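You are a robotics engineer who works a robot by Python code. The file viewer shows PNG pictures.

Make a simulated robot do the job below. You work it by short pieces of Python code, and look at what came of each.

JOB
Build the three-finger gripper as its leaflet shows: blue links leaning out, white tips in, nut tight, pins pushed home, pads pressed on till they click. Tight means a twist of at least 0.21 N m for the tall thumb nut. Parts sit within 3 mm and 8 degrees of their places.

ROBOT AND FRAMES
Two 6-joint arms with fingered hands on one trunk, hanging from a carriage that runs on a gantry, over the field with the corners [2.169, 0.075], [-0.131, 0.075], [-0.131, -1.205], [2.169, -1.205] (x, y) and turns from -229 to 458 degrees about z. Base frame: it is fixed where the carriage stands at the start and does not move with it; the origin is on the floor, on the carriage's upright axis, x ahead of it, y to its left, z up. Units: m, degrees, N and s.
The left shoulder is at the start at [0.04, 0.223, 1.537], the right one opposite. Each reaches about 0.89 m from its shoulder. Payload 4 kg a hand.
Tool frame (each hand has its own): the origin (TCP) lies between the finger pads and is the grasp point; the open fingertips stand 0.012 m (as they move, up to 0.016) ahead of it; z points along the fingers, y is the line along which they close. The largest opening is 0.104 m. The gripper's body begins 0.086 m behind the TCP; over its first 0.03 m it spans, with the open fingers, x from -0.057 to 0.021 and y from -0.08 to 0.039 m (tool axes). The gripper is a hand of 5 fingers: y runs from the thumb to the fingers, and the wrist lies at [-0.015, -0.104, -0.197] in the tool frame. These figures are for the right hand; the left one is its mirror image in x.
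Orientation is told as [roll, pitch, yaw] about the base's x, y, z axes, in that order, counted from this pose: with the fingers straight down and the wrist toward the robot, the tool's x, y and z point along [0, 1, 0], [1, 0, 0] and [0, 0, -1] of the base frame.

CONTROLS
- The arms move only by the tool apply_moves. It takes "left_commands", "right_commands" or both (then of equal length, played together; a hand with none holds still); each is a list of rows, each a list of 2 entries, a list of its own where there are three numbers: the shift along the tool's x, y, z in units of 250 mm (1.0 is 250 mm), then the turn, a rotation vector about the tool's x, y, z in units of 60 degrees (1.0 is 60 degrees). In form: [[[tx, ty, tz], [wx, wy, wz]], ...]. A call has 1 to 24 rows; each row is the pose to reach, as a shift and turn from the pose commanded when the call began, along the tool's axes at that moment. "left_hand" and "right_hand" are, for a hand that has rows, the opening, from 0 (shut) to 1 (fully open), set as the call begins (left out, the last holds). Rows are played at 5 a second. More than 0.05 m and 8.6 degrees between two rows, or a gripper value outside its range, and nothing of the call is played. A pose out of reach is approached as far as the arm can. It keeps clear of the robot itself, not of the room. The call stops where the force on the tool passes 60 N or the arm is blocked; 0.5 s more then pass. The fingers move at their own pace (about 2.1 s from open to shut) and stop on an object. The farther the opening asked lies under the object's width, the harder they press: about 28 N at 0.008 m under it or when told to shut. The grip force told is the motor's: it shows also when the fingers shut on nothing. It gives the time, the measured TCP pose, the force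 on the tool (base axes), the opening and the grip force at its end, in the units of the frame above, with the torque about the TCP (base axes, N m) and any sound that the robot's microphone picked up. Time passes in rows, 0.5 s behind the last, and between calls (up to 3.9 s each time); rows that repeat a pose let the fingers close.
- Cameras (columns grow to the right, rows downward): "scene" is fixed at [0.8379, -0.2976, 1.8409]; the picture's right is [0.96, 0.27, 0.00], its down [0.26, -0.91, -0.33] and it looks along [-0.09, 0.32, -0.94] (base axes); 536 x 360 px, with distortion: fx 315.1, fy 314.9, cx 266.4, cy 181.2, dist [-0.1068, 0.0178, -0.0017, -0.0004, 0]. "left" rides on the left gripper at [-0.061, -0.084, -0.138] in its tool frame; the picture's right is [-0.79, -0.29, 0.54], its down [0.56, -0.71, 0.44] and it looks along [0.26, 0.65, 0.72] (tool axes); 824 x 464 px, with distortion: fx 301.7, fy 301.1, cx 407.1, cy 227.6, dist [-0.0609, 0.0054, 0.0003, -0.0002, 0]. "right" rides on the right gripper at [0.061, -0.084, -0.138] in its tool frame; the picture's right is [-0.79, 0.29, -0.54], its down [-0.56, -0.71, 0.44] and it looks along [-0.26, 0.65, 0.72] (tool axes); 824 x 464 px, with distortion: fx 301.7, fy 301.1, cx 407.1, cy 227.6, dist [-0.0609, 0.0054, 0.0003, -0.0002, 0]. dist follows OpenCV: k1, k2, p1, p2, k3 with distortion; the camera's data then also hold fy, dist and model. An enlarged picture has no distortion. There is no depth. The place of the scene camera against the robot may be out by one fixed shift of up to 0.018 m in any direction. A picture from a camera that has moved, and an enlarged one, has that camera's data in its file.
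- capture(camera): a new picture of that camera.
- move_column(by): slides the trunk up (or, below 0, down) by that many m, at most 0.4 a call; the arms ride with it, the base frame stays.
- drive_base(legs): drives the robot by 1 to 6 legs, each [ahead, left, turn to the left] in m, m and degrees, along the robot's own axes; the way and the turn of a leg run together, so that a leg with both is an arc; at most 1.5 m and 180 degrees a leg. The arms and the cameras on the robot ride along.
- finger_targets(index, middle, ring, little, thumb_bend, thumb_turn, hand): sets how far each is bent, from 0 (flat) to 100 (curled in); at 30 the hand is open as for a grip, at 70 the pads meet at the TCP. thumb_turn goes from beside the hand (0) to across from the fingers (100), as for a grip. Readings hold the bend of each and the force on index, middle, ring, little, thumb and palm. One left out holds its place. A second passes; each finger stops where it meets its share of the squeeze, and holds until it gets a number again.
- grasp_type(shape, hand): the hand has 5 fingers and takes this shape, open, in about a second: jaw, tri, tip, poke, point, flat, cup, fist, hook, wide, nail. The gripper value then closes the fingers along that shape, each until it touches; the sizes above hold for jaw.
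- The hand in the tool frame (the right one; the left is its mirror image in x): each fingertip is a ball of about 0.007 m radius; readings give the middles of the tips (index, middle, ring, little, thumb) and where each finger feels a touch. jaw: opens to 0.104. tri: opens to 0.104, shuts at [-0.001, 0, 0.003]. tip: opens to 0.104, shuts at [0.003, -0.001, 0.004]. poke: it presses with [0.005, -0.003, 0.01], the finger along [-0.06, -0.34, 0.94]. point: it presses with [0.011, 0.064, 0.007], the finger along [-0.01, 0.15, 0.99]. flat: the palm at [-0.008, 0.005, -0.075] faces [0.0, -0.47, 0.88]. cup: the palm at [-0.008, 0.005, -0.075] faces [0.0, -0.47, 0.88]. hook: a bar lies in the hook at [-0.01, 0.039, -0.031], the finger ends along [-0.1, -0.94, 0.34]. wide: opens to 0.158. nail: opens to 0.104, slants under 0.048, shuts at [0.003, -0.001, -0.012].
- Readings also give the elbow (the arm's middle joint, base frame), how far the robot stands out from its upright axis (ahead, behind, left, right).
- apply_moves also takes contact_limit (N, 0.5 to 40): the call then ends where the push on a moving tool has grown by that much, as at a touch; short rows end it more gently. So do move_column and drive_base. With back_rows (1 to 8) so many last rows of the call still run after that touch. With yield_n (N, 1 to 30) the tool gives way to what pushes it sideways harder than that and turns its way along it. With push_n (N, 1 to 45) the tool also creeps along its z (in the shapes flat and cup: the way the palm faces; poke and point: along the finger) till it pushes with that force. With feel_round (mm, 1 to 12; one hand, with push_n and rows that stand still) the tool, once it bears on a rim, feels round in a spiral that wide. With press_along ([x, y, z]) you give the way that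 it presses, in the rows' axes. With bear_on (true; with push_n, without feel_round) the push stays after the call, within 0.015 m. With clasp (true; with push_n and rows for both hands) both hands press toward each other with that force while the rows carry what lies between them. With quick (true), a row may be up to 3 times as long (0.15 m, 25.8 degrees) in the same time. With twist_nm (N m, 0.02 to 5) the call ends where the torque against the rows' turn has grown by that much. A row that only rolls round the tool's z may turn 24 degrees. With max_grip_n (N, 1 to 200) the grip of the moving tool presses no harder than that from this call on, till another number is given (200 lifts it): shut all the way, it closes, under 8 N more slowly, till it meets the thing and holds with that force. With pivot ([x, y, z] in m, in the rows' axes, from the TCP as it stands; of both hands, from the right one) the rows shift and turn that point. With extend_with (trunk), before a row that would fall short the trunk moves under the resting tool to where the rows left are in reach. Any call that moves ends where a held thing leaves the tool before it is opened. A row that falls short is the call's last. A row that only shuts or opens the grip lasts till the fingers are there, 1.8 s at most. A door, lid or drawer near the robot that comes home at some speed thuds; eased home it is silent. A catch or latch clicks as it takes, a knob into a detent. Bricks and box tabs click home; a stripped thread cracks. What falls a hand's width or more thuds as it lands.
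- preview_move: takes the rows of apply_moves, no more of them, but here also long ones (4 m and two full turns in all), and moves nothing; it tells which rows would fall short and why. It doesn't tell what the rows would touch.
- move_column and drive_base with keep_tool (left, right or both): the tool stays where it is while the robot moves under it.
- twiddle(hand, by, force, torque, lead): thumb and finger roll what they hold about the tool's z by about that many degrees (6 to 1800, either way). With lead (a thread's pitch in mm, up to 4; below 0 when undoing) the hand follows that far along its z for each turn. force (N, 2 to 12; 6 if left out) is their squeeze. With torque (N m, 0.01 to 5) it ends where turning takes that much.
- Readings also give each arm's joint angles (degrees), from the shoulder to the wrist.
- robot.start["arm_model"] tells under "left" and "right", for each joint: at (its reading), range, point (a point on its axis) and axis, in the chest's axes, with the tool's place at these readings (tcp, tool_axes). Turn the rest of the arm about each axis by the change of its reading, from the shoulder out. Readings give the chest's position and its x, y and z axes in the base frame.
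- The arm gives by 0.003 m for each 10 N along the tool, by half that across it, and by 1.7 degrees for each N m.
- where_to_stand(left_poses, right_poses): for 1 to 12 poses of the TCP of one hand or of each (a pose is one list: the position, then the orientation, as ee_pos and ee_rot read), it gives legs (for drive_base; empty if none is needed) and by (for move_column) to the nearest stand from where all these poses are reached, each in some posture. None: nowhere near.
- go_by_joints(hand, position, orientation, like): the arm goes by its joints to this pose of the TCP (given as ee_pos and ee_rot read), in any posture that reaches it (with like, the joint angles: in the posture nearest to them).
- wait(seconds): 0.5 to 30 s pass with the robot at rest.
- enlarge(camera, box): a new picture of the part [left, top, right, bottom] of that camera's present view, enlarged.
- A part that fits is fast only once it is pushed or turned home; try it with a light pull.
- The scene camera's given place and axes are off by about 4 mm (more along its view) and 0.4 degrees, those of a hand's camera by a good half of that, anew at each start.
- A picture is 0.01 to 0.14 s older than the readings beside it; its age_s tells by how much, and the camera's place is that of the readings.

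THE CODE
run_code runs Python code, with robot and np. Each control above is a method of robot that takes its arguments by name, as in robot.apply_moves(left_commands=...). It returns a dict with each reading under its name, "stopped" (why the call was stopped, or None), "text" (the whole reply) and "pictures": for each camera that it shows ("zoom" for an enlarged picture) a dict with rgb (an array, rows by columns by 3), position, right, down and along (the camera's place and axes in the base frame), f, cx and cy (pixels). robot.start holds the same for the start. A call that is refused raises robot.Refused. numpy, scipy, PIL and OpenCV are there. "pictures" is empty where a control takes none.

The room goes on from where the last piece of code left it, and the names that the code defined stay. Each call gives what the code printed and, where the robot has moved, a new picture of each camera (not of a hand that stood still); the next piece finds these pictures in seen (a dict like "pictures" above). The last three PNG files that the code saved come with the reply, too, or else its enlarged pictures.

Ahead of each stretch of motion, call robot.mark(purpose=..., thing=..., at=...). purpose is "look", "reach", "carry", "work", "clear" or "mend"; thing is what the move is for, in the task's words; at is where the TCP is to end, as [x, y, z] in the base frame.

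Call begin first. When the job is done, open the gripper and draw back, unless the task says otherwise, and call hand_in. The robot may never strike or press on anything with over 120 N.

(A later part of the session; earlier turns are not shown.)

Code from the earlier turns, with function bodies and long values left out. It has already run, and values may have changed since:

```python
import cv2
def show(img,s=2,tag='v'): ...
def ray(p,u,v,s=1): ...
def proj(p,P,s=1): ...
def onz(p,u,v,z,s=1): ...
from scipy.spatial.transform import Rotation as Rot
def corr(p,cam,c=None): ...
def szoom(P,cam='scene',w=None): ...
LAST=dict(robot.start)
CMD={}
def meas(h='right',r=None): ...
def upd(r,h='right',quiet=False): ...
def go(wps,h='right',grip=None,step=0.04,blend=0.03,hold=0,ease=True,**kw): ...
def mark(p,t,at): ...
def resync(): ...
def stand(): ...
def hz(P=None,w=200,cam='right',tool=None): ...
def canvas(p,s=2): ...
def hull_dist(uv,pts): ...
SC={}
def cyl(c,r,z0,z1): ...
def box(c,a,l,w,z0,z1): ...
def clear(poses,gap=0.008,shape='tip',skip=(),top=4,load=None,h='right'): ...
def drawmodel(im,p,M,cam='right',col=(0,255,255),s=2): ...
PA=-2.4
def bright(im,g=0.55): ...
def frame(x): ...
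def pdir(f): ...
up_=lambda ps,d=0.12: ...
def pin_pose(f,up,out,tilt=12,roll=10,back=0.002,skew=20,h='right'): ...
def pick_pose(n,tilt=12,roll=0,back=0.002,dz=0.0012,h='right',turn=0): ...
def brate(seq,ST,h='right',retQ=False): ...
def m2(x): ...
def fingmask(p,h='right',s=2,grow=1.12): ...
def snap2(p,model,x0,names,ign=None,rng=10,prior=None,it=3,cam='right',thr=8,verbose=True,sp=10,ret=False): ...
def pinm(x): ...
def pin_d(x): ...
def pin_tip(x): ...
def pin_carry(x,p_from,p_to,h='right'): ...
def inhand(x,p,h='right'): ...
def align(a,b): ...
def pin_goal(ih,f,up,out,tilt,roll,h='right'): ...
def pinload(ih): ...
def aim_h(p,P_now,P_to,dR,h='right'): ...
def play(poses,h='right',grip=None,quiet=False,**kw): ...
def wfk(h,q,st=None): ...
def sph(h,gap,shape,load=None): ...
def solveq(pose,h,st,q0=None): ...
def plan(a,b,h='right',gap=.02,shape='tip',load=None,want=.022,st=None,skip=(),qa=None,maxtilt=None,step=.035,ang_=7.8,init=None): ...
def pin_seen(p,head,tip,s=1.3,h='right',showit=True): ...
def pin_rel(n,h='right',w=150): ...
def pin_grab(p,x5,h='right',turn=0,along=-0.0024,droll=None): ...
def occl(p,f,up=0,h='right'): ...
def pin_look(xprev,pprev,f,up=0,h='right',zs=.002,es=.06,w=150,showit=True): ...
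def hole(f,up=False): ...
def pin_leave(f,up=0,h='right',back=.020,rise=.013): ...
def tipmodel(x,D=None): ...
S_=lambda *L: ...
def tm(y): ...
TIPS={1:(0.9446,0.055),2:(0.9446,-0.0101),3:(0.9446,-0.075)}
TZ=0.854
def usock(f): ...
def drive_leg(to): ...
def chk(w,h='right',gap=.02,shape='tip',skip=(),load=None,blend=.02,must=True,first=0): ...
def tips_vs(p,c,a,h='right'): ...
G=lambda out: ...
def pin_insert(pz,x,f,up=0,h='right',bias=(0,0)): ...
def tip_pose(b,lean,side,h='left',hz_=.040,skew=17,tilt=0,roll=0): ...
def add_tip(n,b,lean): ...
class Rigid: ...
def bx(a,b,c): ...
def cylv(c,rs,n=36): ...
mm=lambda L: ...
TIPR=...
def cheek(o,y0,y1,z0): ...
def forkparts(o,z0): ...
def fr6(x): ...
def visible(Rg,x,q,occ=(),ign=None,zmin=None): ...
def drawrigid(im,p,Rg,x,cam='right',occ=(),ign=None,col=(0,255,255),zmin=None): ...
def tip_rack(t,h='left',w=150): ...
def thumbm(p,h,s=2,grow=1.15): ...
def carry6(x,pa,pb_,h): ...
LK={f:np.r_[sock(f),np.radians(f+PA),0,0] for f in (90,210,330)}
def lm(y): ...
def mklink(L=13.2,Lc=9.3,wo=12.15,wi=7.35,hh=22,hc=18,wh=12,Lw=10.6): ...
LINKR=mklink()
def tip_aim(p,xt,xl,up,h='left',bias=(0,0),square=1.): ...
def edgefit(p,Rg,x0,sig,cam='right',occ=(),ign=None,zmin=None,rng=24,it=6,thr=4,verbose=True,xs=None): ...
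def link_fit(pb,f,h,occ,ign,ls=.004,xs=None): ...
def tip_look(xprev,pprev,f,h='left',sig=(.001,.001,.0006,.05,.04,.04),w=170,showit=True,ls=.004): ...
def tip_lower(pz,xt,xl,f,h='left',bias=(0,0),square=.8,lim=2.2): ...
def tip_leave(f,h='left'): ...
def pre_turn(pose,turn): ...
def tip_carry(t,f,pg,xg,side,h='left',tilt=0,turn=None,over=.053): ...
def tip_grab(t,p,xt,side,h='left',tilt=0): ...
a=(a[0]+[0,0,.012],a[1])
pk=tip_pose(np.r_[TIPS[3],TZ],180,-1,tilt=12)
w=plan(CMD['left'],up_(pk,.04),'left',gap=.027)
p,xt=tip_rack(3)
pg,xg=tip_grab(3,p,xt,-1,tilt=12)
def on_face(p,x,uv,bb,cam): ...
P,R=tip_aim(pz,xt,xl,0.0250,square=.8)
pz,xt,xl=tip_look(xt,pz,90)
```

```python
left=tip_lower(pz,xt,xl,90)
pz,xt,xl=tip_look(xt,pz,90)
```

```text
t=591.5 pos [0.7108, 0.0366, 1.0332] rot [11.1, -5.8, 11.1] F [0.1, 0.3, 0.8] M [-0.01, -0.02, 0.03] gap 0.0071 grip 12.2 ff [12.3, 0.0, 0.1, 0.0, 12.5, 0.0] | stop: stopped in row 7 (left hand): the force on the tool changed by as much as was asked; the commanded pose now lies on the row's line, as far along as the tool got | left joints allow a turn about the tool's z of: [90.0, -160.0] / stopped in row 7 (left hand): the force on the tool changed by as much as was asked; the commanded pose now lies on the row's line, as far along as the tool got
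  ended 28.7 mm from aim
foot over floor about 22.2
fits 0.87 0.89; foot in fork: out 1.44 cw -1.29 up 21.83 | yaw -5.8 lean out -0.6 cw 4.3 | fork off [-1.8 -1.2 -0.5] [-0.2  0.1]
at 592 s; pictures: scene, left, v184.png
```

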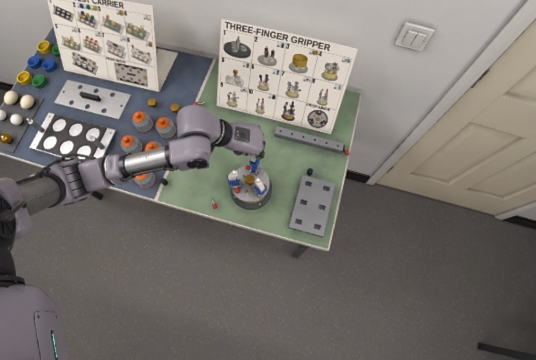

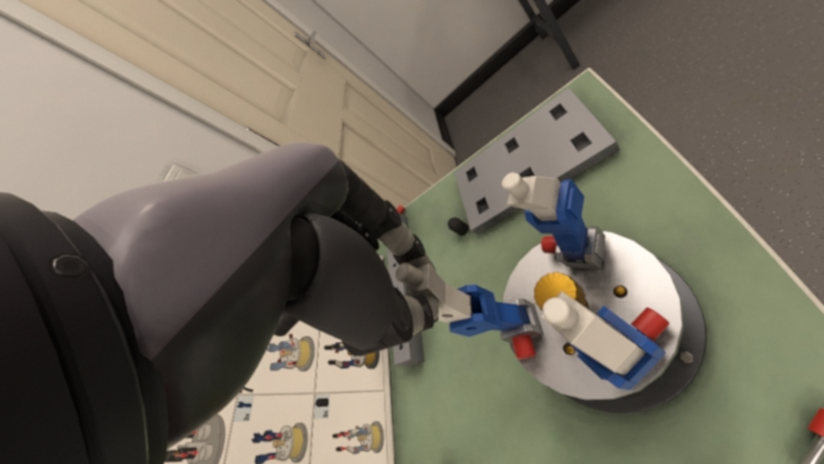

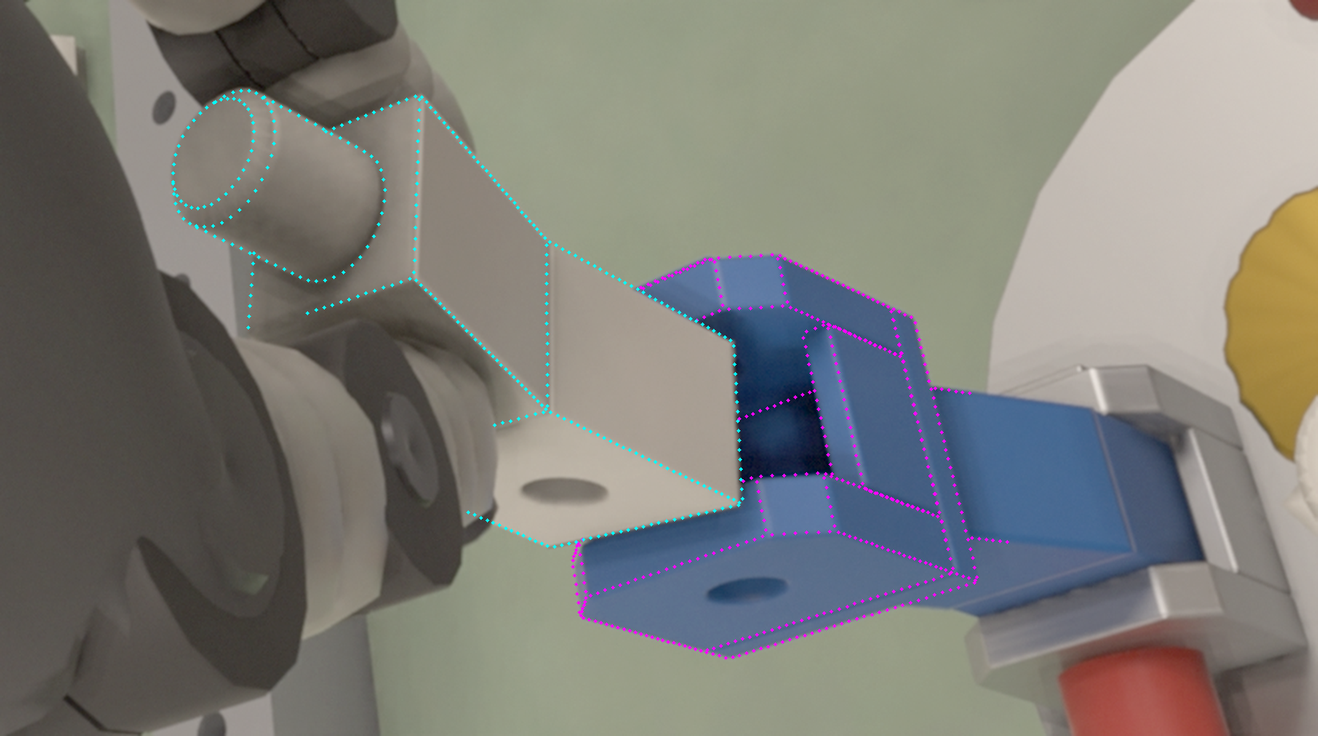

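```python
c,R=CMD['left']; mark('mend','white tip',c+[0,0,.003]); go([(c+[0,0,.003],R)],'left',step=.003,hold=5); print(LAST['left_fingertips'],LAST['left_touch'])
pz,xt,xl=tip_look(xt,pz,90,sig=(.002,.002,.0008,.1,.08,.08))
```

```text
t=592.9 pos [0.7093, 0.0372, 1.0344] rot [11.1, -5.8, 11.1] F [0.4, 0.5, -0.7] M [-0.01, 0.0, -0.02] gap 0.0065 grip 11.8 ff [11.7, 0.0, 0.1, 0.1, 11.7, 0.1] | stop: None | left joints allow a turn about the tool's z of: [90.0, -160.0]
[[-0.006, 0.0092, 0.0046], [0.0098, -0.0024, -0.0588], [0.0271, -0.0049, -0.066], [0.0436, -0.0067, -0.0713], [-0.001, -0.013, 0.0033]] [[-0.0052, 0.0053, 0.0037], None, None, None, [-0.0029, -0.0084, 0.0031]]
fits 0.89 0.94; foot in fork: out -0.69 cw -0.80 up 24.35 | yaw -1.2 lean out -0.0 cw -0.1 | fork off [-0.9 -0.3  0.7] [-0.  0.]
at 593 s; pictures: scene, v185.png
```

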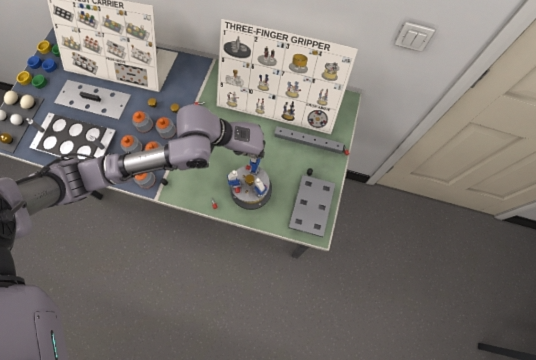

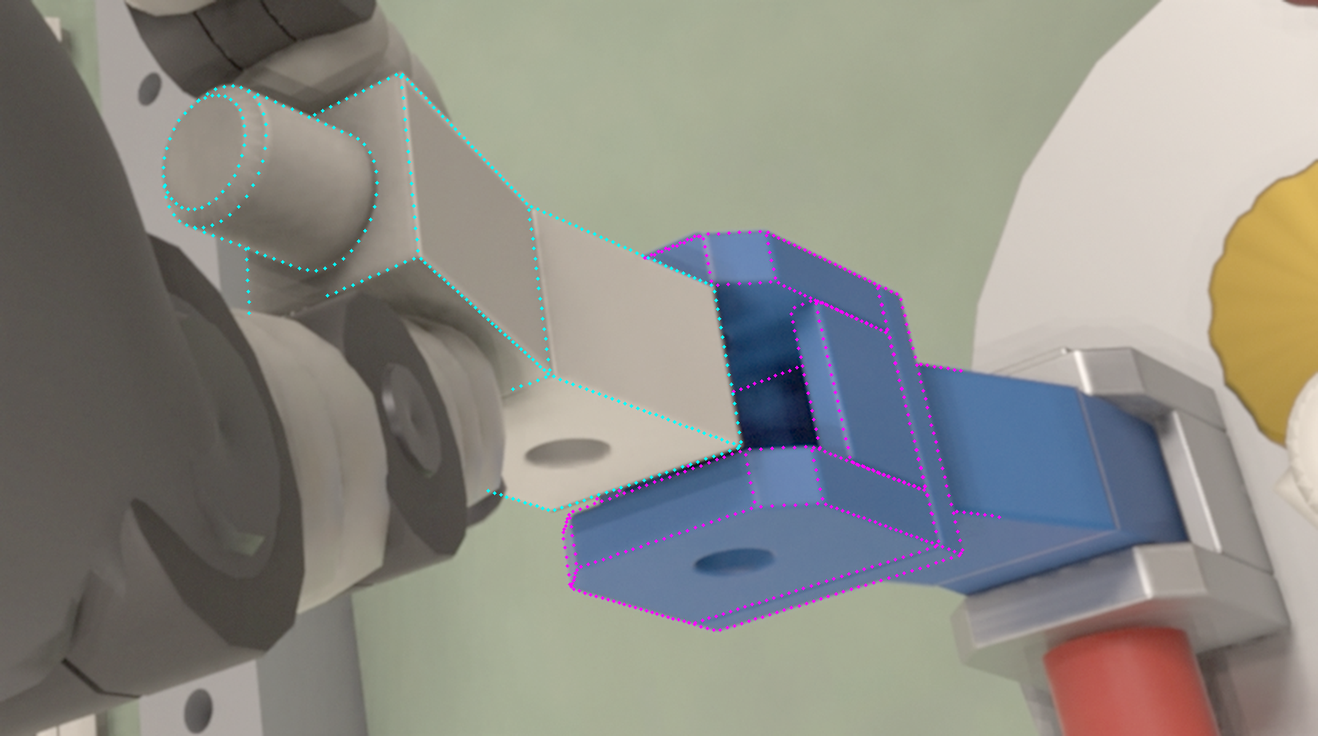

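```python
import inspect
left=tip_lower(pz,xt,xl,90,bias=(0,.0002))
pz,xt,xl=tip_look(xt,pz,90)
```

```text
t=596.9 pos [0.7114, 0.0391, 1.0104] rot [11.0, -5.7, 12.0] F [0.6, 0.4, 1.0] M [-0.04, -0.02, 0.02] gap 0.0066 grip 12.3 ff [12.4, 0.0, 0.0, 0.0, 12.5, 0.1] | stop: stopped in row 17 (left hand): the force on the tool changed by as much as was asked; the commanded pose now lies on the row's line, as far along as the tool got | left joints allow a turn about the tool's z of: [90.0, -160.0] / stopped in row 17 (left hand): the force on the tool changed by as much as was asked; the commanded pose now lies on the row's line, as far along as the tool got
  ended 4.6 mm from aim
foot over floor about 0.4
fits 0.93 0.89; foot in fork: out 0.05 cw -0.13 up 0.85 | yaw -1.6 lean out 0.9 cw 0.7 | fork off [-0.5  0.2  1. ] [-0.   0.1]
at 597 s; pictures: scene, left, v186.png
```

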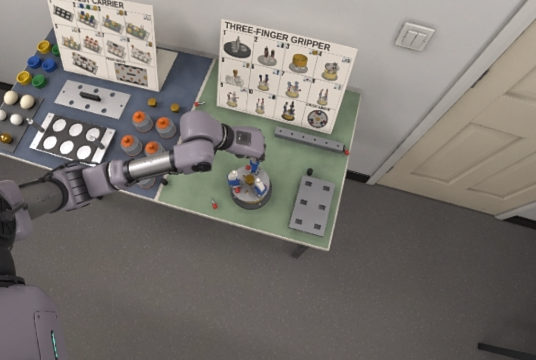

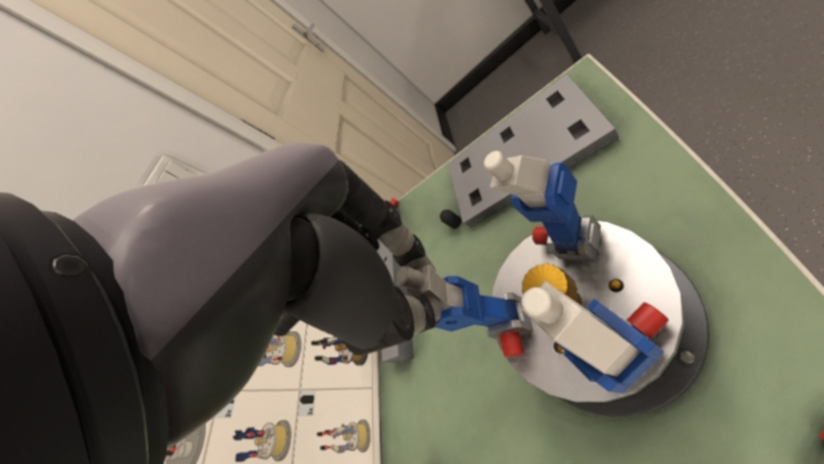

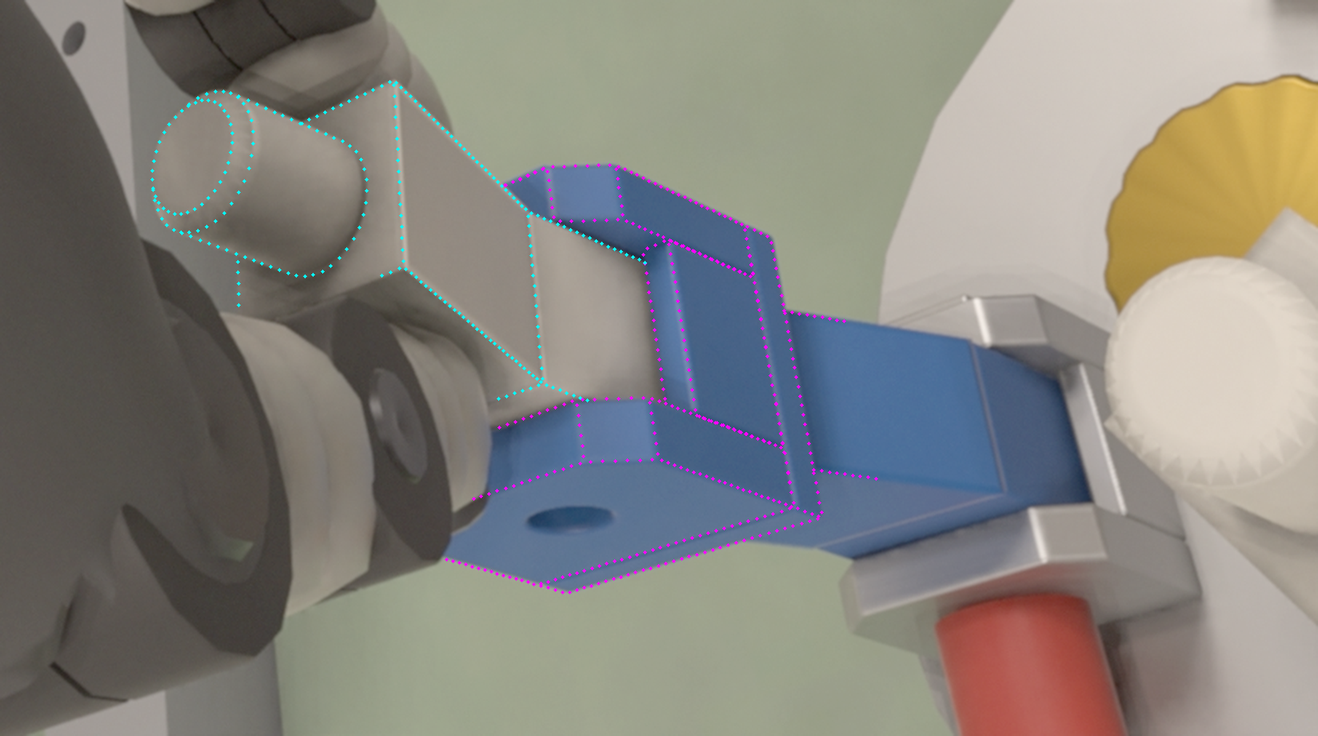

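```python
q=szoom([.40,.21,.857],w=140); im=canvas(q)
for P_ in ([.33,.23,.86],[.35,.14,.88],[.4268,.2416,.857],[.42,.3,.85],[.42,.1,.85]):
    u=proj(corr(q,'scene'),P_,2)[0]; cv2.circle(im,(int(u[0]),int(u[1])),4,(255,255,0),-1)
show(im,1)
```

```text
at 597 s; pictures: v187.png
```

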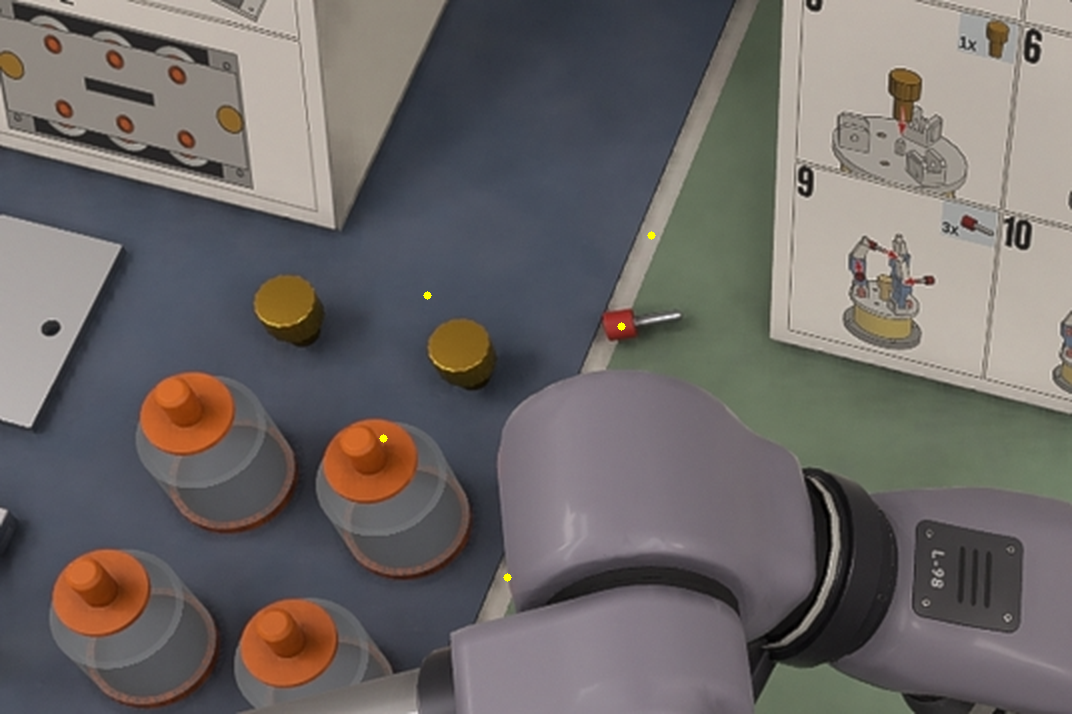

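```python
qc=corr(q,'scene')
def standing(base,top):
    b=onz(qc,base[0]/2,base[1]/2,.85); best=min(((np.linalg.norm(proj(qc,b+[0,0,hh],2)[0]-top),hh) for hh in np.arange(0,.15,.002))); return b,best
for n,b,t in [('knob2',(472,373),(460,346)),('knob1',(302,331),(286,302)),('dome1',(409,521),(361,440)),('dome2',(233,476),(174,392)),('dome3',(330,700),(279,622))]:
    print(n,standing(b,np.array(t)))
print(onz(qc,337/2,229/2,.85),onz(qc,772/2,338/2,.85),onz(qc,620/2,324/2,.857),onz(qc,680/2,317/2,.857))
```

```text
knob2 (array([0.3628, 0.2001, 0.85  ]), (np.float64(0.9811481411167516), np.float64(0.024)))
knob1 (array([0.2731, 0.1991, 0.85  ]), (np.float64(1.7061496645320124), np.float64(0.026000000000000002)))
dome1 (array([0.3637, 0.1151, 0.85  ]), (np.float64(1.2377999862931404), np.float64(0.076)))
dome2 (array([0.2727, 0.1144, 0.85  ]), (np.float64(2.1273141975062053), np.float64(0.076)))
dome3 (array([0.3634, 0.0173, 0.85  ]), (np.float64(8.89610331867553), np.float64(0.078)))
[0.2669 0.2593 0.85  ] [0.4982 0.2599 0.85  ] [0.4261 0.2427 0.857 ] [0.4532 0.2547 0.857 ]
at 597 s; pictures: none, as the robot has not moved
```

```python
SC['nbr']=[box([.13,.335],0,.28,.15,.85,1.11),box([.1,.08],0,.26,.3,.85,.90)]
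SC['knobs']=[cyl([.363,.2],.016,.85,.878),cyl([.273,.2],.016,.85,.878)]
SC['domes']=[o for c in ([.3637,.115],[.273,.115],[.3637,.02],[.273,.02]) for o in (cyl(c,.033,.85,.912),cyl(c,.008,.9,.93))]
add_tip('t90',usock(90),90+PA+180)
for tilt in (9,12):
  for turn in (-10,0,10):
    pk=pick_pose('e',tilt,-2.5,back=.003,dz=.002,h='left',turn=turn)
    print(tilt,turn,clear([up_(pk,.05),pk],.026,'tip',skip=('pe',),h='left',top=5), brate([pk],[stand()],'left'))
for tilt,roll in ((10,0),(10,5),(10,10),(12,8)):
    g=[pin_pose(90,1,o,tilt,roll,h='left') for o in (.03,0)]
    print(tilt,roll,clear(g,.014,'tip',h='left',top=5),brate(g,[stand()],'left'))
print(pk, g)
```

```text
9 -10 table:1(thumb@1), knobs:8(curled@1), domes:46(palm@1), leaflet:66(thumb@1), nbr:82(curled@0) [21.823]
9 0 table:1(thumb@1), knobs:8(curled@1), domes:44(curled@1), leaflet:62(thumb@1), nbr:91(curled@0) [18.6223]
9 10 table:1(thumb@1), knobs:8(curled@1), domes:41(curled@1), leaflet:59(thumb@1), nbr:100(palm@0) [12.9828]
12 -10 table:1(thumb@1), knobs:5(curled@1), domes:42(palm@1), leaflet:66(thumb@1), nbr:79(curled@0) [23.1667]
12 0 table:1(thumb@1), knobs:5(curled@1), domes:42(palm@1), leaflet:63(thumb@1), nbr:89(palm@0) [20.9608]
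12 10 table:1(thumb@1), knobs:5(curled@1), domes:39(curled@1), leaflet:59(thumb@1), nbr:98(palm@0) [16.7652]
10 0 k90:1(thumb@1), t90:5(thumb@1), t210:17(thumb@0), k210:23(thumb@0), nutf:28(thumb@1) [15.208]
10 5 k90:1(thumb@1), t90:4(thumb@1), t210:21(thumb@0), k210:26(thumb@0), nutf:29(thumb@1) [17.2494]
10 10 k90:1(thumb@1), t90:3(thumb@1), t210:26(thumb@0), k210:29(thumb@0), nutf:30(thumb@1) [19.3192]
12 8 k90:1(thumb@1), t90:5(thumb@1), t210:24(thumb@0), k210:28(thumb@0), nutf:30(thumb@1) [19.379]
(array([0.4207, 0.2378, 0.8615]), array([[-0.5618, -0.8143,  0.1458],
       [-0.8001,  0.5797,  0.1542],
       [-0.2101, -0.0301, -0.9772]])) [(array([0.6559, 0.0418, 0.9822]), array([[-0.9337, -0.2957,  0.202 ],
       [-0.3271,  0.9339, -0.1447],
       [-0.1459, -0.2012, -0.9686]])), (array([0.6859, 0.0405, 0.9822]), array([[-0.9337, -0.2957,  0.202 ],
       [-0.3271,  0.9339, -0.1447],
       [-0.1459, -0.2012, -0.9686]]))]
at 597 s; pictures: none, as the robot has not moved
```

```python
pk=pick_pose('e',9,-2.5,back=.003,dz=.002,h='left')
c,R=CMD['left']; a=(c+[0,0,.038],R)
w=[a]+plan(a,up_(pk,.05),'left',gap=.026)+[up_(pk,.009)]
chk(w,'left',gap=.026,skip=('t90',),first=2)
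a=tip_leave(90)
mark('reach','pin',up_(pk,.009)[0])
go(w,'left',hold=1)
p,x5=pin_rel('e','left')
im=canvas(p); drawmodel(im,p,pinm(x5),cam='left'); show(im,.7)
```

```text
plan: clear 29 mm, length 0.38, min|j5| 53, z 0.912..1.048
ik ok min|j5| 48 maxstep 12 end [  8  35  43  -3 -48 101] | 18 rows; pe:6(thumb@16), table:10(thumb@16), knobs:17(curled@16), domes:45(curled@16) ; every row is in reach
t=598.4 pos [0.7113, 0.039, 1.0101] rot [11.0, -5.7, 12.0] F [0.0, 1.0, -0.2] M [0.0, -0.01, -0.01] gap 0.0252 grip 0.1 ff [0.1, 0.0, 0.1, 0.1, 0.0, 0.1] | stop: None | left joints allow a turn about the tool's z of: [90.0, -160.0]
t=602.7 pos [0.4208, 0.2363, 0.8712] rot [-9.3, 0.6, 134.8] F [-0.4, -0.3, 0.2] M [0.0, 0.02, -0.03] gap 0.0252 grip 0.1 ff [0.0, 0.0, 0.0, 0.1, 0.0, 0.0] | stop: None | left joints allow a turn about the tool's z of: [50.0, -30.0]
sil [0.4274 0.2416 0.4486] 1297
fit [0.4275 0.2417 0.47  ] rms 0.52 sd(mm|mrad) [0.03 0.02 1.66]
pin e [0.4275 0.2417] 26.9
fit [0.4279 0.2414 0.858  0.4681 0.002 ] rms 0.45 sd(mm|mrad) [0.12 0.07 0.26 1.64 2.15]
head [0.4279 0.2414 0.858 ] dir 26.8 elev 0.1 in tool [-0.0073 -0.0001  0.0154] [-0.939 -0.308  0.155]
index/thumb along,left,up (mm) [[-7.5, 19.0, 10.2], [-1.8, -23.9, 11.0]]
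at 603 s; pictures: scene, left, v188.png
```

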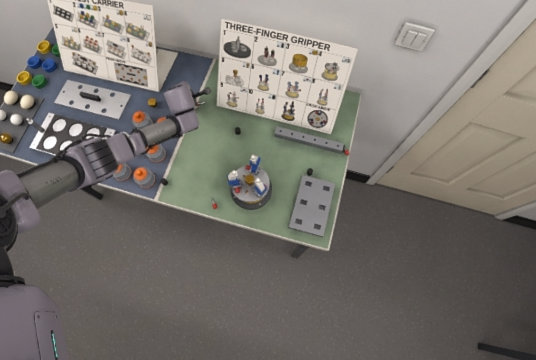

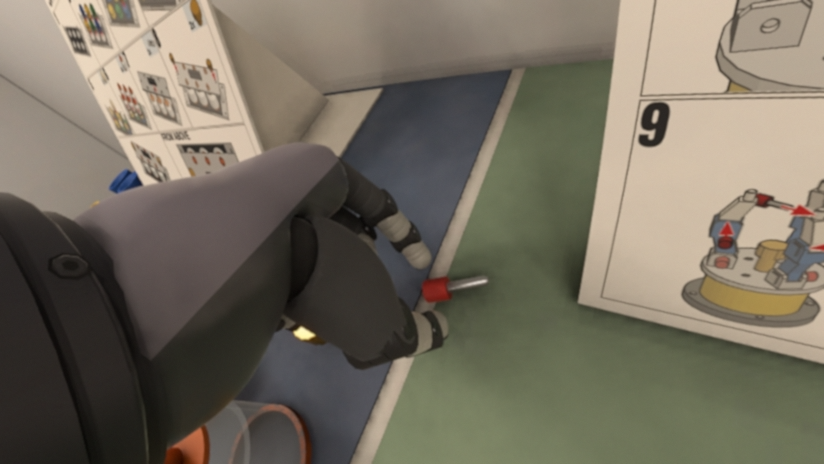

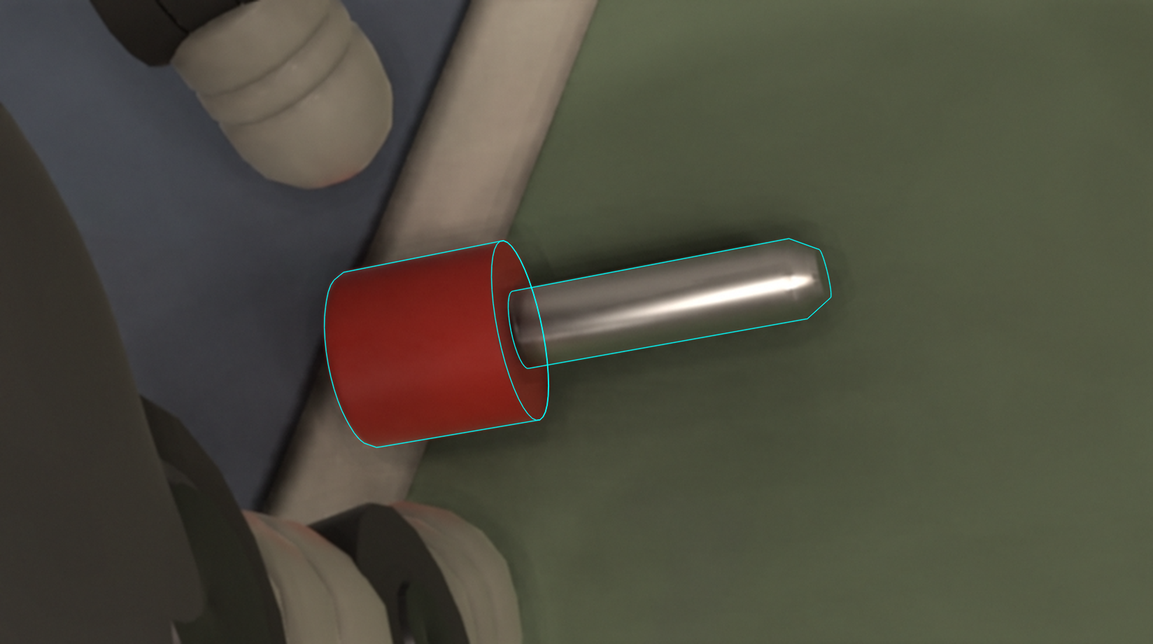

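```python
mark('reach','pin',CMD['left'][0]+[0,0,-.008])
p2,x2=pin_grab(p,x5,'left',along=-.0034)
ih=inhand(x2,p2,'left'); print(ih)
```

```text
t=603.9 pos [0.4213, 0.2404, 0.8625] rot [-10.0, -0.5, 134.8] F [-0.1, 0.7, 0.2] M [-0.03, 0.0, 0.01] gap 0.0252 grip 0.0 ff [0.1, 0.1, 0.0, 0.0, 0.0, 0.1] | stop: None | left joints allow a turn about the tool's z of: [50.0, -20.0]
t=605.1 pos [0.4208, 0.2405, 0.8623] rot [-9.8, -0.9, 134.5] F [-1.1, -1.9, 6.6] M [-0.15, -0.07, -0.03] gap 0.0256 grip 0.1 ff [0.1, 0.1, 0.1, 0.0, 5.6, 0.0] | stop: None | left joints allow a turn about the tool's z of: [50.0, -20.0]
[None, None, None, None, [0.0066, -0.0241, 0.0112]]
t=607.4 pos [0.4219, 0.2416, 0.8629] rot [-9.7, -1.1, 134.7] F [0.4, -0.4, 3.9] M [-0.05, -0.05, -0.04] gap 0.005 grip 5.7 ff [6.0, 0.1, 0.1, 0.0, 8.8, 0.0] | stop: None | left joints allow a turn about the tool's z of: [50.0, -20.0]
[[-0.0043, 0.0033, 0.0049], None, None, None, [0.003, -0.0138, 0.007]] [[-0.0058, 0.0074, 0.0054], [0.0105, -0.0032, -0.0569], [0.0272, -0.0053, -0.0654], [0.0432, -0.0069, -0.0686], [0.001, -0.0147, 0.0032]]
sil [0.4274 0.2405 0.4354] 1956
fit [0.428  0.2403 0.858  0.4217 0.0172] rms 0.23 sd(mm|mrad) [0.15 0.08 0.3  2.62 5.24]
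head [0.428  0.2403 0.858 ] dir 24.2 elev 1.0 in tool [-0.005  -0.0053  0.006 ] [-0.927 -0.349  0.136]
t=608.8 pos [0.4208, 0.2405, 0.875] rot [-9.7, -1.1, 134.6] F [0.0, 0.6, -0.7] M [-0.01, 0.0, 0.0] gap 0.004 grip 3.3 ff [3.8, 0.1, 0.1, 0.0, 3.6, 0.0] | stop: None | left joints allow a turn about the tool's z of: [50.0, -30.0]
[[-0.0051, 0.0024, 0.0057], None, None, None, [-0.0009, -0.01, 0.0054]] [[-0.0063, 0.0082, 0.0046], [0.0104, -0.0021, -0.0548], [0.0268, -0.0061, -0.0616], [0.0422, -0.008, -0.0666], [0.0002, -0.0155, 0.0037]]
fit [0.4282 0.2409 0.8688 0.4591 0.0151] rms 0.29 sd(mm|mrad) [0.17 0.09 0.34 2.93 5.29]
head [0.4282 0.2409 0.8688] dir 26.3 elev 0.9 in tool [-0.0048 -0.0046  0.0079] [-0.939 -0.314  0.139]
(array([-0.0048, -0.0046,  0.0079]), array([-0.9391, -0.3144,  0.1386]))
at 609 s; pictures: scene, left, v189.png
```

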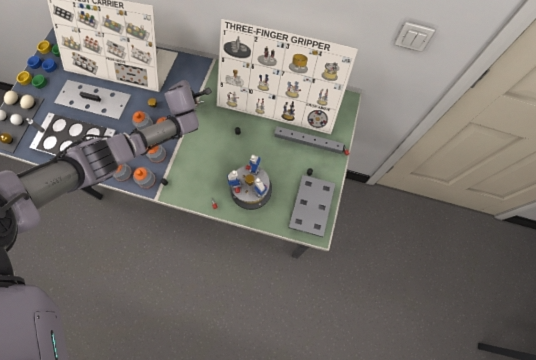

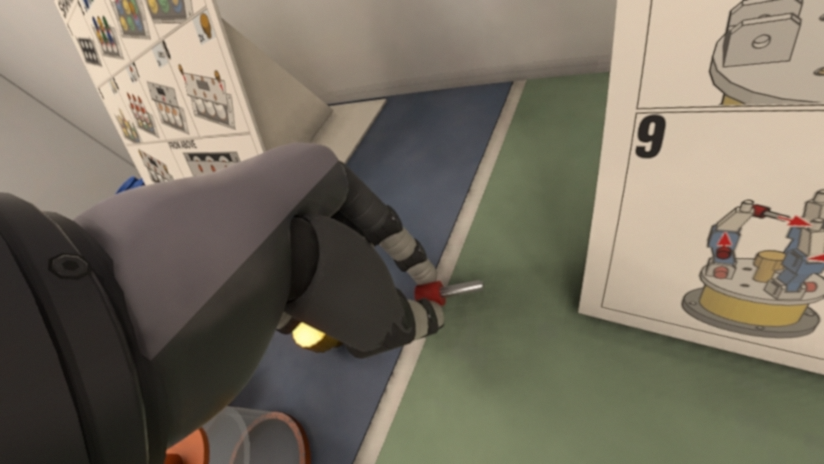

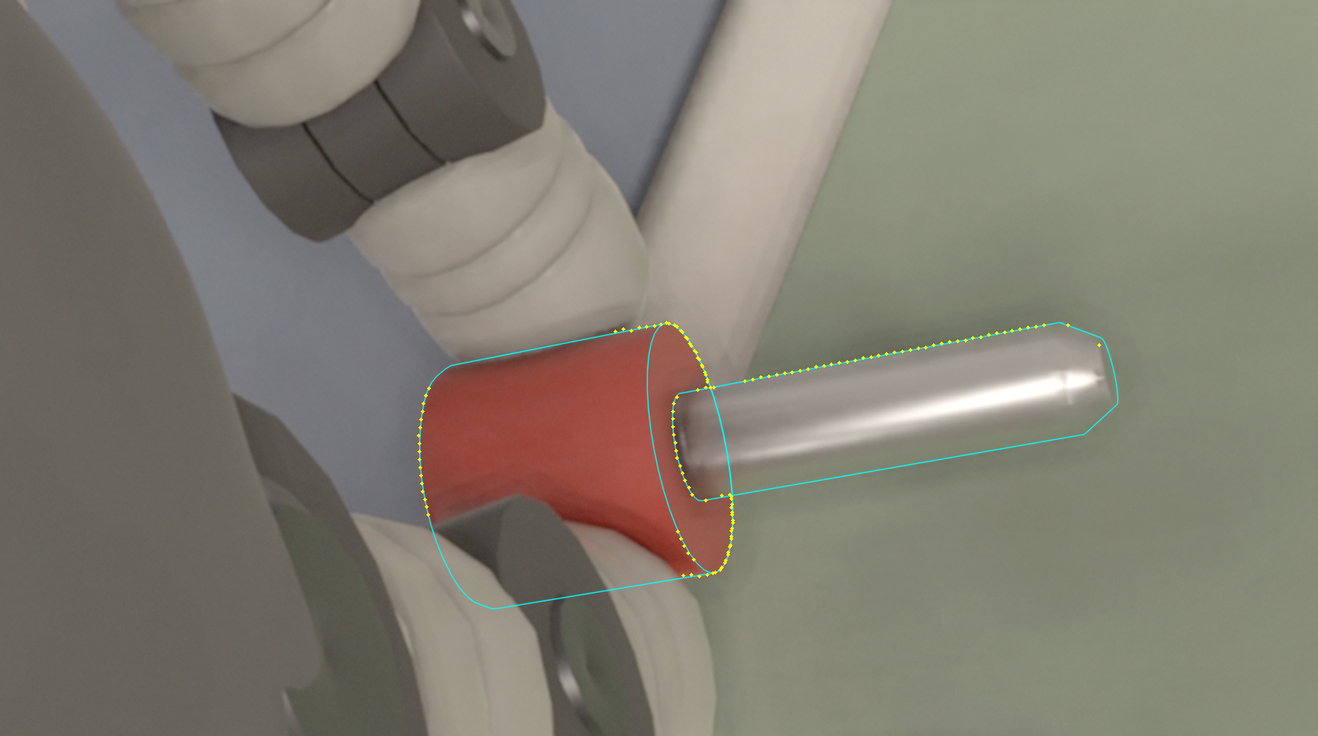

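```python
del SC['pe']
print(xt, LK[90], xl)
def tipx(f): return np.r_[usock(f),np.radians(f+PA+180),0,0]
def pinmask(p,x,h,grow=15):
    mk=np.zeros((p['rgb'].shape[0]*2,p['rgb'].shape[1]*2),np.uint8); M=pinm(x)
    for k in ('head','shaft'): cv2.fillConvexPoly(mk,cv2.convexHull(proj(corr(p,h),M[k],2).astype(np.float32)).astype(np.int32),1)
    return cv2.dilate(mk,np.ones((grow,grow),np.uint8))>0
g=pin_goal(ih,90,1,.029,10,7,'left'); c,R=CMD['left']; a=(c+[0,0,.025],R); b=(g[0]-.018*pdir(90)+[0,0,.004],g[1])
w=[a]+plan(a,b,'left',gap=.014,load=pinload(ih))+[g]
chk(w,'left',gap=.014,load=pinload(ih),first=1)
gh=pin_goal(ih,90,1,0,10,7,'left'); print(clear([g,gh],.014,'tip',h='left'),brate([g,gh],[stand()],'left'))
```

```text
[ 0.7107  0.0394  0.9695 -1.6653  0.0128  0.0161] [0.7111 0.0312 0.9157 1.5289 0.     0.    ] [ 0.7103  0.0313  0.9167  1.5037 -0.0004  0.0014]
plan: clear 38 mm, length 0.31, min|j5| 54, z 0.902..0.990
ik ok min|j5| 54 maxstep 11 end [  0  16 100  -9 -88  74] | 10 rows; k90:5(load@9), t90:10(load@9), table:32(load@0), t210:32(thumb@9) ; every row is in reach
k90:2(thumb@1), t90:4(thumb@1), t210:27(thumb@0), k210:32(thumb@0) [18.1779]
at 609 s; pictures: scene
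```

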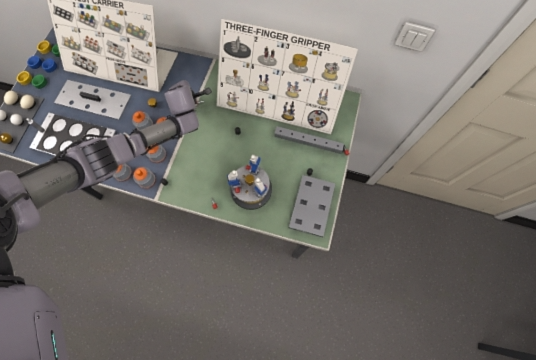

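```python
mark('carry','pin',g[0]); go(w,'left',hold=4)
XL={}; XT={}
def upper_look(f,h,xp=None,showit=True,w=190,ls=.004):
    p=hz(w=w,P=hole(f,1)-.004*pdir(f)+[0,0,.006],cam=h); pb=dict(p); pb['rgb']=bright(p['rgb']); ig=fingmask(p,h,grow=1.25)|thumbm(p,h)
    if xp is not None: ig=ig|pinmask(p,xp,h,25)
    xt=tipx(f); xl,g1=link_fit(pb,f,h,[(TIPR,xt)],ig,ls)
    b,F=frame(xl); xt=np.r_[b+F@[.008,0,.052],xl[3]+np.pi,0,0]
    xt,g2=edgefit(pb,TIPR,xt,(.0006,.0006,.0006,.02,.02,.02),h,occ=[(LINKR,xl)],ign=ig,rng=16,it=6,verbose=False)
    xl,g1=link_fit(pb,f,h,[(TIPR,xt)],ig,ls,xl); b,F=frame(xl); H_=b+F@[.008,0,.0637]; bt,Ft=frame(xt); e=(bt-b-F@[.008,0,.052])@F*1000; Rr=F.T@Ft
    print('fits %.2f %.2f; hole off'%(g1,g2),((H_-hole(f,1))*1000).round(1),'link yaw %.1f'%(np.degrees(xl[3])-f-PA),'| tip in fork: out %.2f cw %.2f up %.2f yaw %.1f lean out %.1f cw %.1f'%(*e,np.degrees(np.arctan2(Rr[1,0],-Rr[0,0])),np.degrees(Rr[0,2]),np.degrees(Rr[1,2])))
    if showit: im=canvas(pb); drawrigid(im,p,LINKR,xl,h,[(TIPR,xt)],ig,(255,0,255),.955); drawrigid(im,p,TIPR,xt,h,[(LINKR,xl)],ig); show(im,.8)
    XL[f]=xl; XT[f]=xt; return H_-hole(f,1)
pw=hz(w=300,tool=[-0.02,0.01,0.01],cam='left'); xp=pin_carry(x2,p2,pw,'left')
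dH=upper_look(90,'left',xp)
```

```text
t=611.6 pos [0.6548, 0.0426, 0.9836] rot [-5.1, 9.3, 105.9] F [0.5, -0.7, 0.0] M [0.0, 0.01, 0.0] gap 0.0047 grip 2.6 ff [3.7, 0.0, 0.0, 0.1, 3.8, 0.0] | stop: None | left joints allow a turn about the tool's z of: [180.0, -50.0]
fits 0.85 0.95; hole off [ 2.3 -1.2  1. ] link yaw -1.7 | tip in fork: out 0.35 cw 0.11 up 0.85 yaw -1.1 lean out 0.1 cw -0.2
at 612 s; pictures: scene, left, v190.png
```

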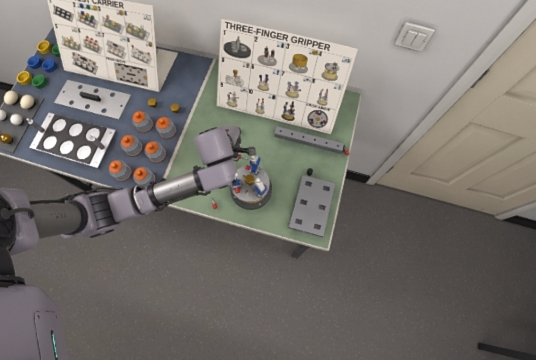

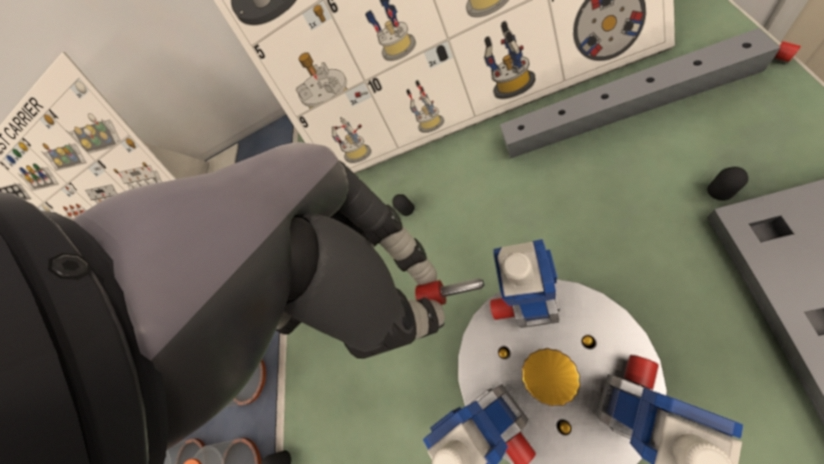

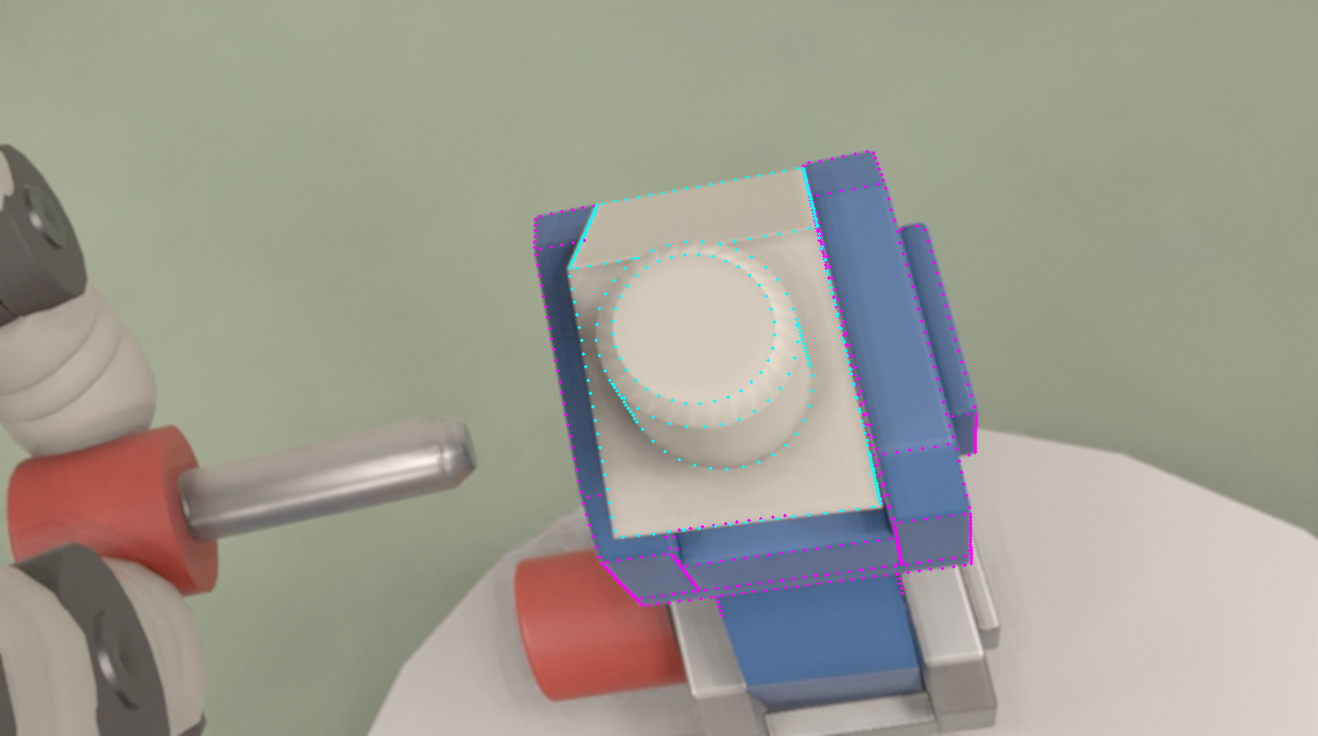

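```python
def uhole(f): b,F=frame(XL[f]); return b+F@[.008,0,.0637],F
def urep(x,f):
    H_,F=uhole(f)
    for nm,P in (('tip',pin_tip(x)),('head',x[:3])): e=(P-H_)@F*1000; print(nm,'along %.2f out %.2f up %.2f'%(e[1],e[0],e[2]),end=' | ')
    d=pin_d(x)@F; print('dir out %.1f up %.1f'%(np.degrees(d[0]),np.degrees(d[2])),'short of home %.1f'%(-(x[:3]-H_)@F[:,1]*1000-19.3))
def uoccl(p,f,h):
    mk=np.zeros((p['rgb'].shape[0]*2,p['rgb'].shape[1]*2),np.uint8); b,F=frame(XL[f]); q=corr(p,h)
    bxs=[([-.005,.021],[-.0125,.0125],[.048,.0745]),([-.010,.020],[-.007,.007],[.074,.101]),([-.007,.003],[-.005,.005],[.101,.113])]
    for a_,b_,c_ in bxs:
        P_=b+np.array([[i,j,k] for i in a_ for j in b_ for k in c_])@F.T; cv2.fillConvexPoly(mk,cv2.convexHull(proj(q,P_,2).astype(np.float32)).astype(np.int32),1)
    return cv2.dilate(mk,np.ones((21,21),np.uint8))>0
def upin_look(xprev,pprev,f,h,zs=.002,es=.06,w=150,showit=True,showlink=False):
    sg=1 if h=='right' else -1
    pz=hz(w=w,tool=[0.016*sg,-0.007,0.008],cam=h); x0=pin_carry(xprev,pprev,pz,h); upper_look(f,h,x0,showit=showlink)
    pb=dict(pz); pb['rgb']=bright(pz['rgb']); ig=fingmask(pz,h)|uoccl(pz,f,h); best=None
    for da in (0,-.07,.07):
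        x1=x0.copy(); x1[3]+=da
        x,cl=snap2(pb,pinm,x1,['head','shaft','face'],ig,rng=18,it=4,cam=h,thr=6,prior=lambda x:[(x[2]-x0[2])/zs*2,(x[4]-x0[4])/es*2],ret=True,verbose=False)
        M=pinm(x); sc_=sum(int((np.abs(hull_dist(proj(corr(pz,h),M[k],2),np.array(v,float)))<1.5).sum()) for k,v in cl.items())
        if best is None or sc_>best[0]: best=(sc_,x,cl)
    sc_,x,cl=best; ih_=inhand(x,pz,h); print('pts',sc_,'in tool',ih_[0].round(4),ih_[1].round(3),'thumb',LAST[h+'_fingertips'][4]); urep(x,f)
    if showit:
        H_,F=uhole(f); im=canvas(pb); drawmodel(im,pz,pinm(x),cam=h); d=F[:,1]
        drawmodel(im,pz,{'s':pinm(np.r_[H_-(.0193+.0236)*d,np.arctan2(d[1],d[0]),0])['shaft']},cam=h,col=(255,0,255))
        for v in cl.values():
            for u in v: cv2.circle(im,(int(u[0]),int(u[1])),2,(255,255,0),-1)
        show(im,.7)
    return pz,x
def upin_aim(p,x,f,h,bias=(0,0),square=1.,adv=0):
    H_,F=uhole(f); t=pin_tip(x); d=F[:,1]; dR=Rot.from_rotvec(square*Rot.from_matrix(align(pin_d(x),d)).as_rotvec()).as_matrix()
    return aim_h(p,t,H_+d*((t-H_)@d+adv)+bias[0]*F[:,0]+bias[1]*F[:,2],dR,h)
def uslide(P,R,f,dist,lim,h,step=.002,pre=2,**kw):
    F=uhole(f)[1]; d=np.r_[F[:2,1],0]; n=int(np.ceil(abs(dist)/step)); m0=meas(h)[0]
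    r=play([(P,R)]*pre+[(P+d*dist*k/n,R) for k in range(1,n+1)],h,contact_limit=lim,**kw); Fo=np.array(r[h+'_force'])@F
    print('moved %.1f'%((meas(h)[0]-m0)@d*1000),'F along %.1f out %.1f up %.1f'%(Fo[1],Fo[0],Fo[2])); return r
def upin_insert(pz,x,f,h,bias=(0,0)):
    H_,F=uhole(f); short=-(x[:3]-H_)@F[:,1]-.0193; P,R=upin_aim(pz,x,f,h,bias,.7); mark('work','pin',P+F[:,1]*short)
    r=uslide(P,R,f,short-.013,2.2,h,pre=3)
    if r['stopped']: return False
    P,R=CMD[h]; uslide(P,R,f,.018,3.5,h,pre=0); return True
pz,x=upin_look(x2,p2,90,'left')
```

```text
fits 0.84 0.95; hole off [ 2.3 -1.3  1. ] link yaw -1.7 | tip in fork: out 0.35 cw 0.11 up 0.83 yaw -1.1 lean out 0.1 cw -0.2
pts 146 in tool [-0.0051 -0.0045  0.0081] [-0.95  -0.273  0.148] thumb [-0.0003, -0.0145, 0.0023]
tip along -21.54 out -1.11 up -3.33 | head along -52.07 out -3.10 up -2.75 | dir out 3.7 up -1.1 short of home 32.8
at 612 s; pictures: v191.png
```

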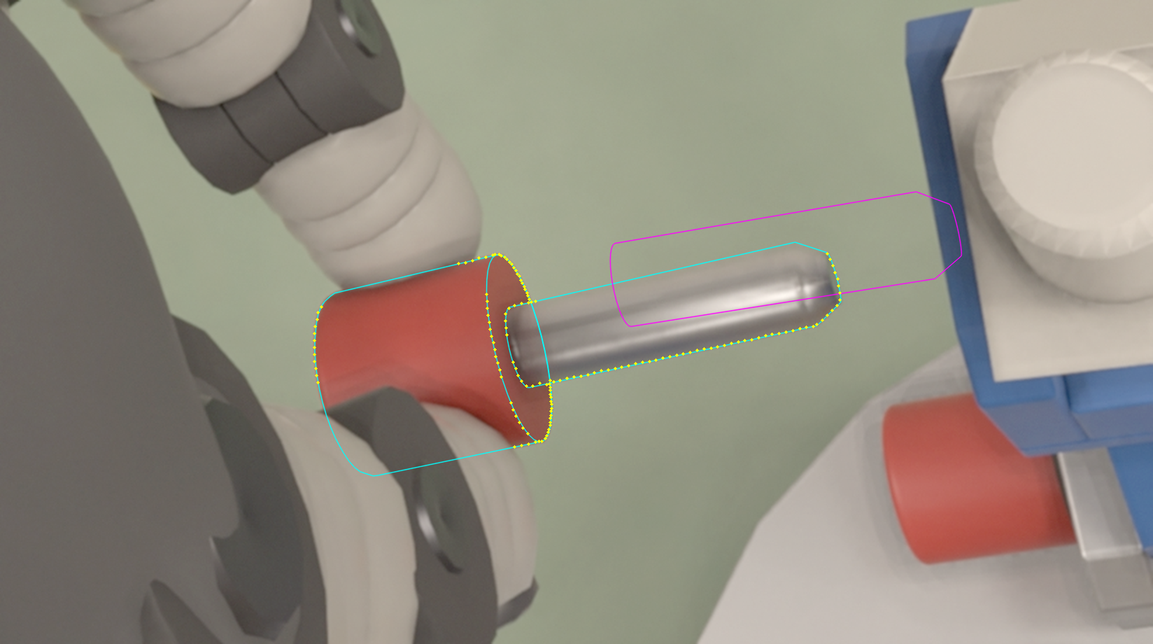

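```python
P,R=upin_aim(pz,x,90,'left',bias=(0,-.0002),adv=.0062); mark('carry','pin',P)
go([(P,R)],'left',step=.004,hold=3)
pz,x=upin_look(x,pz,90,'left')
```

```text
t=612.9 pos [0.6607, 0.0464, 0.9869] rot [-6.3, 9.5, 102.4] F [0.0, -0.1, 0.0] M [-0.01, 0.01, 0.03] gap 0.0047 grip 3.0 ff [3.6, 0.0, 0.1, 0.0, 3.8, 0.0] | stop: None | left joints allow a turn about the tool's z of: [180.0, -50.0]
fits 0.81 0.97; hole off [ 0.9 -1.4  1.3] link yaw -1.1 | tip in fork: out 0.38 cw 0.05 up 0.98 yaw -1.5 lean out -0.1 cw -0.2
pts 140 in tool [-0.0051 -0.0044  0.0081] [-0.95  -0.273  0.149] thumb [-0.0003, -0.0145, 0.0023]
tip along -15.24 out 0.31 up 0.72 | head along -45.84 out 0.42 up 0.60 | dir out -0.2 up 0.2 short of home 26.5
at 613 s; pictures: scene, left, v192.png
```

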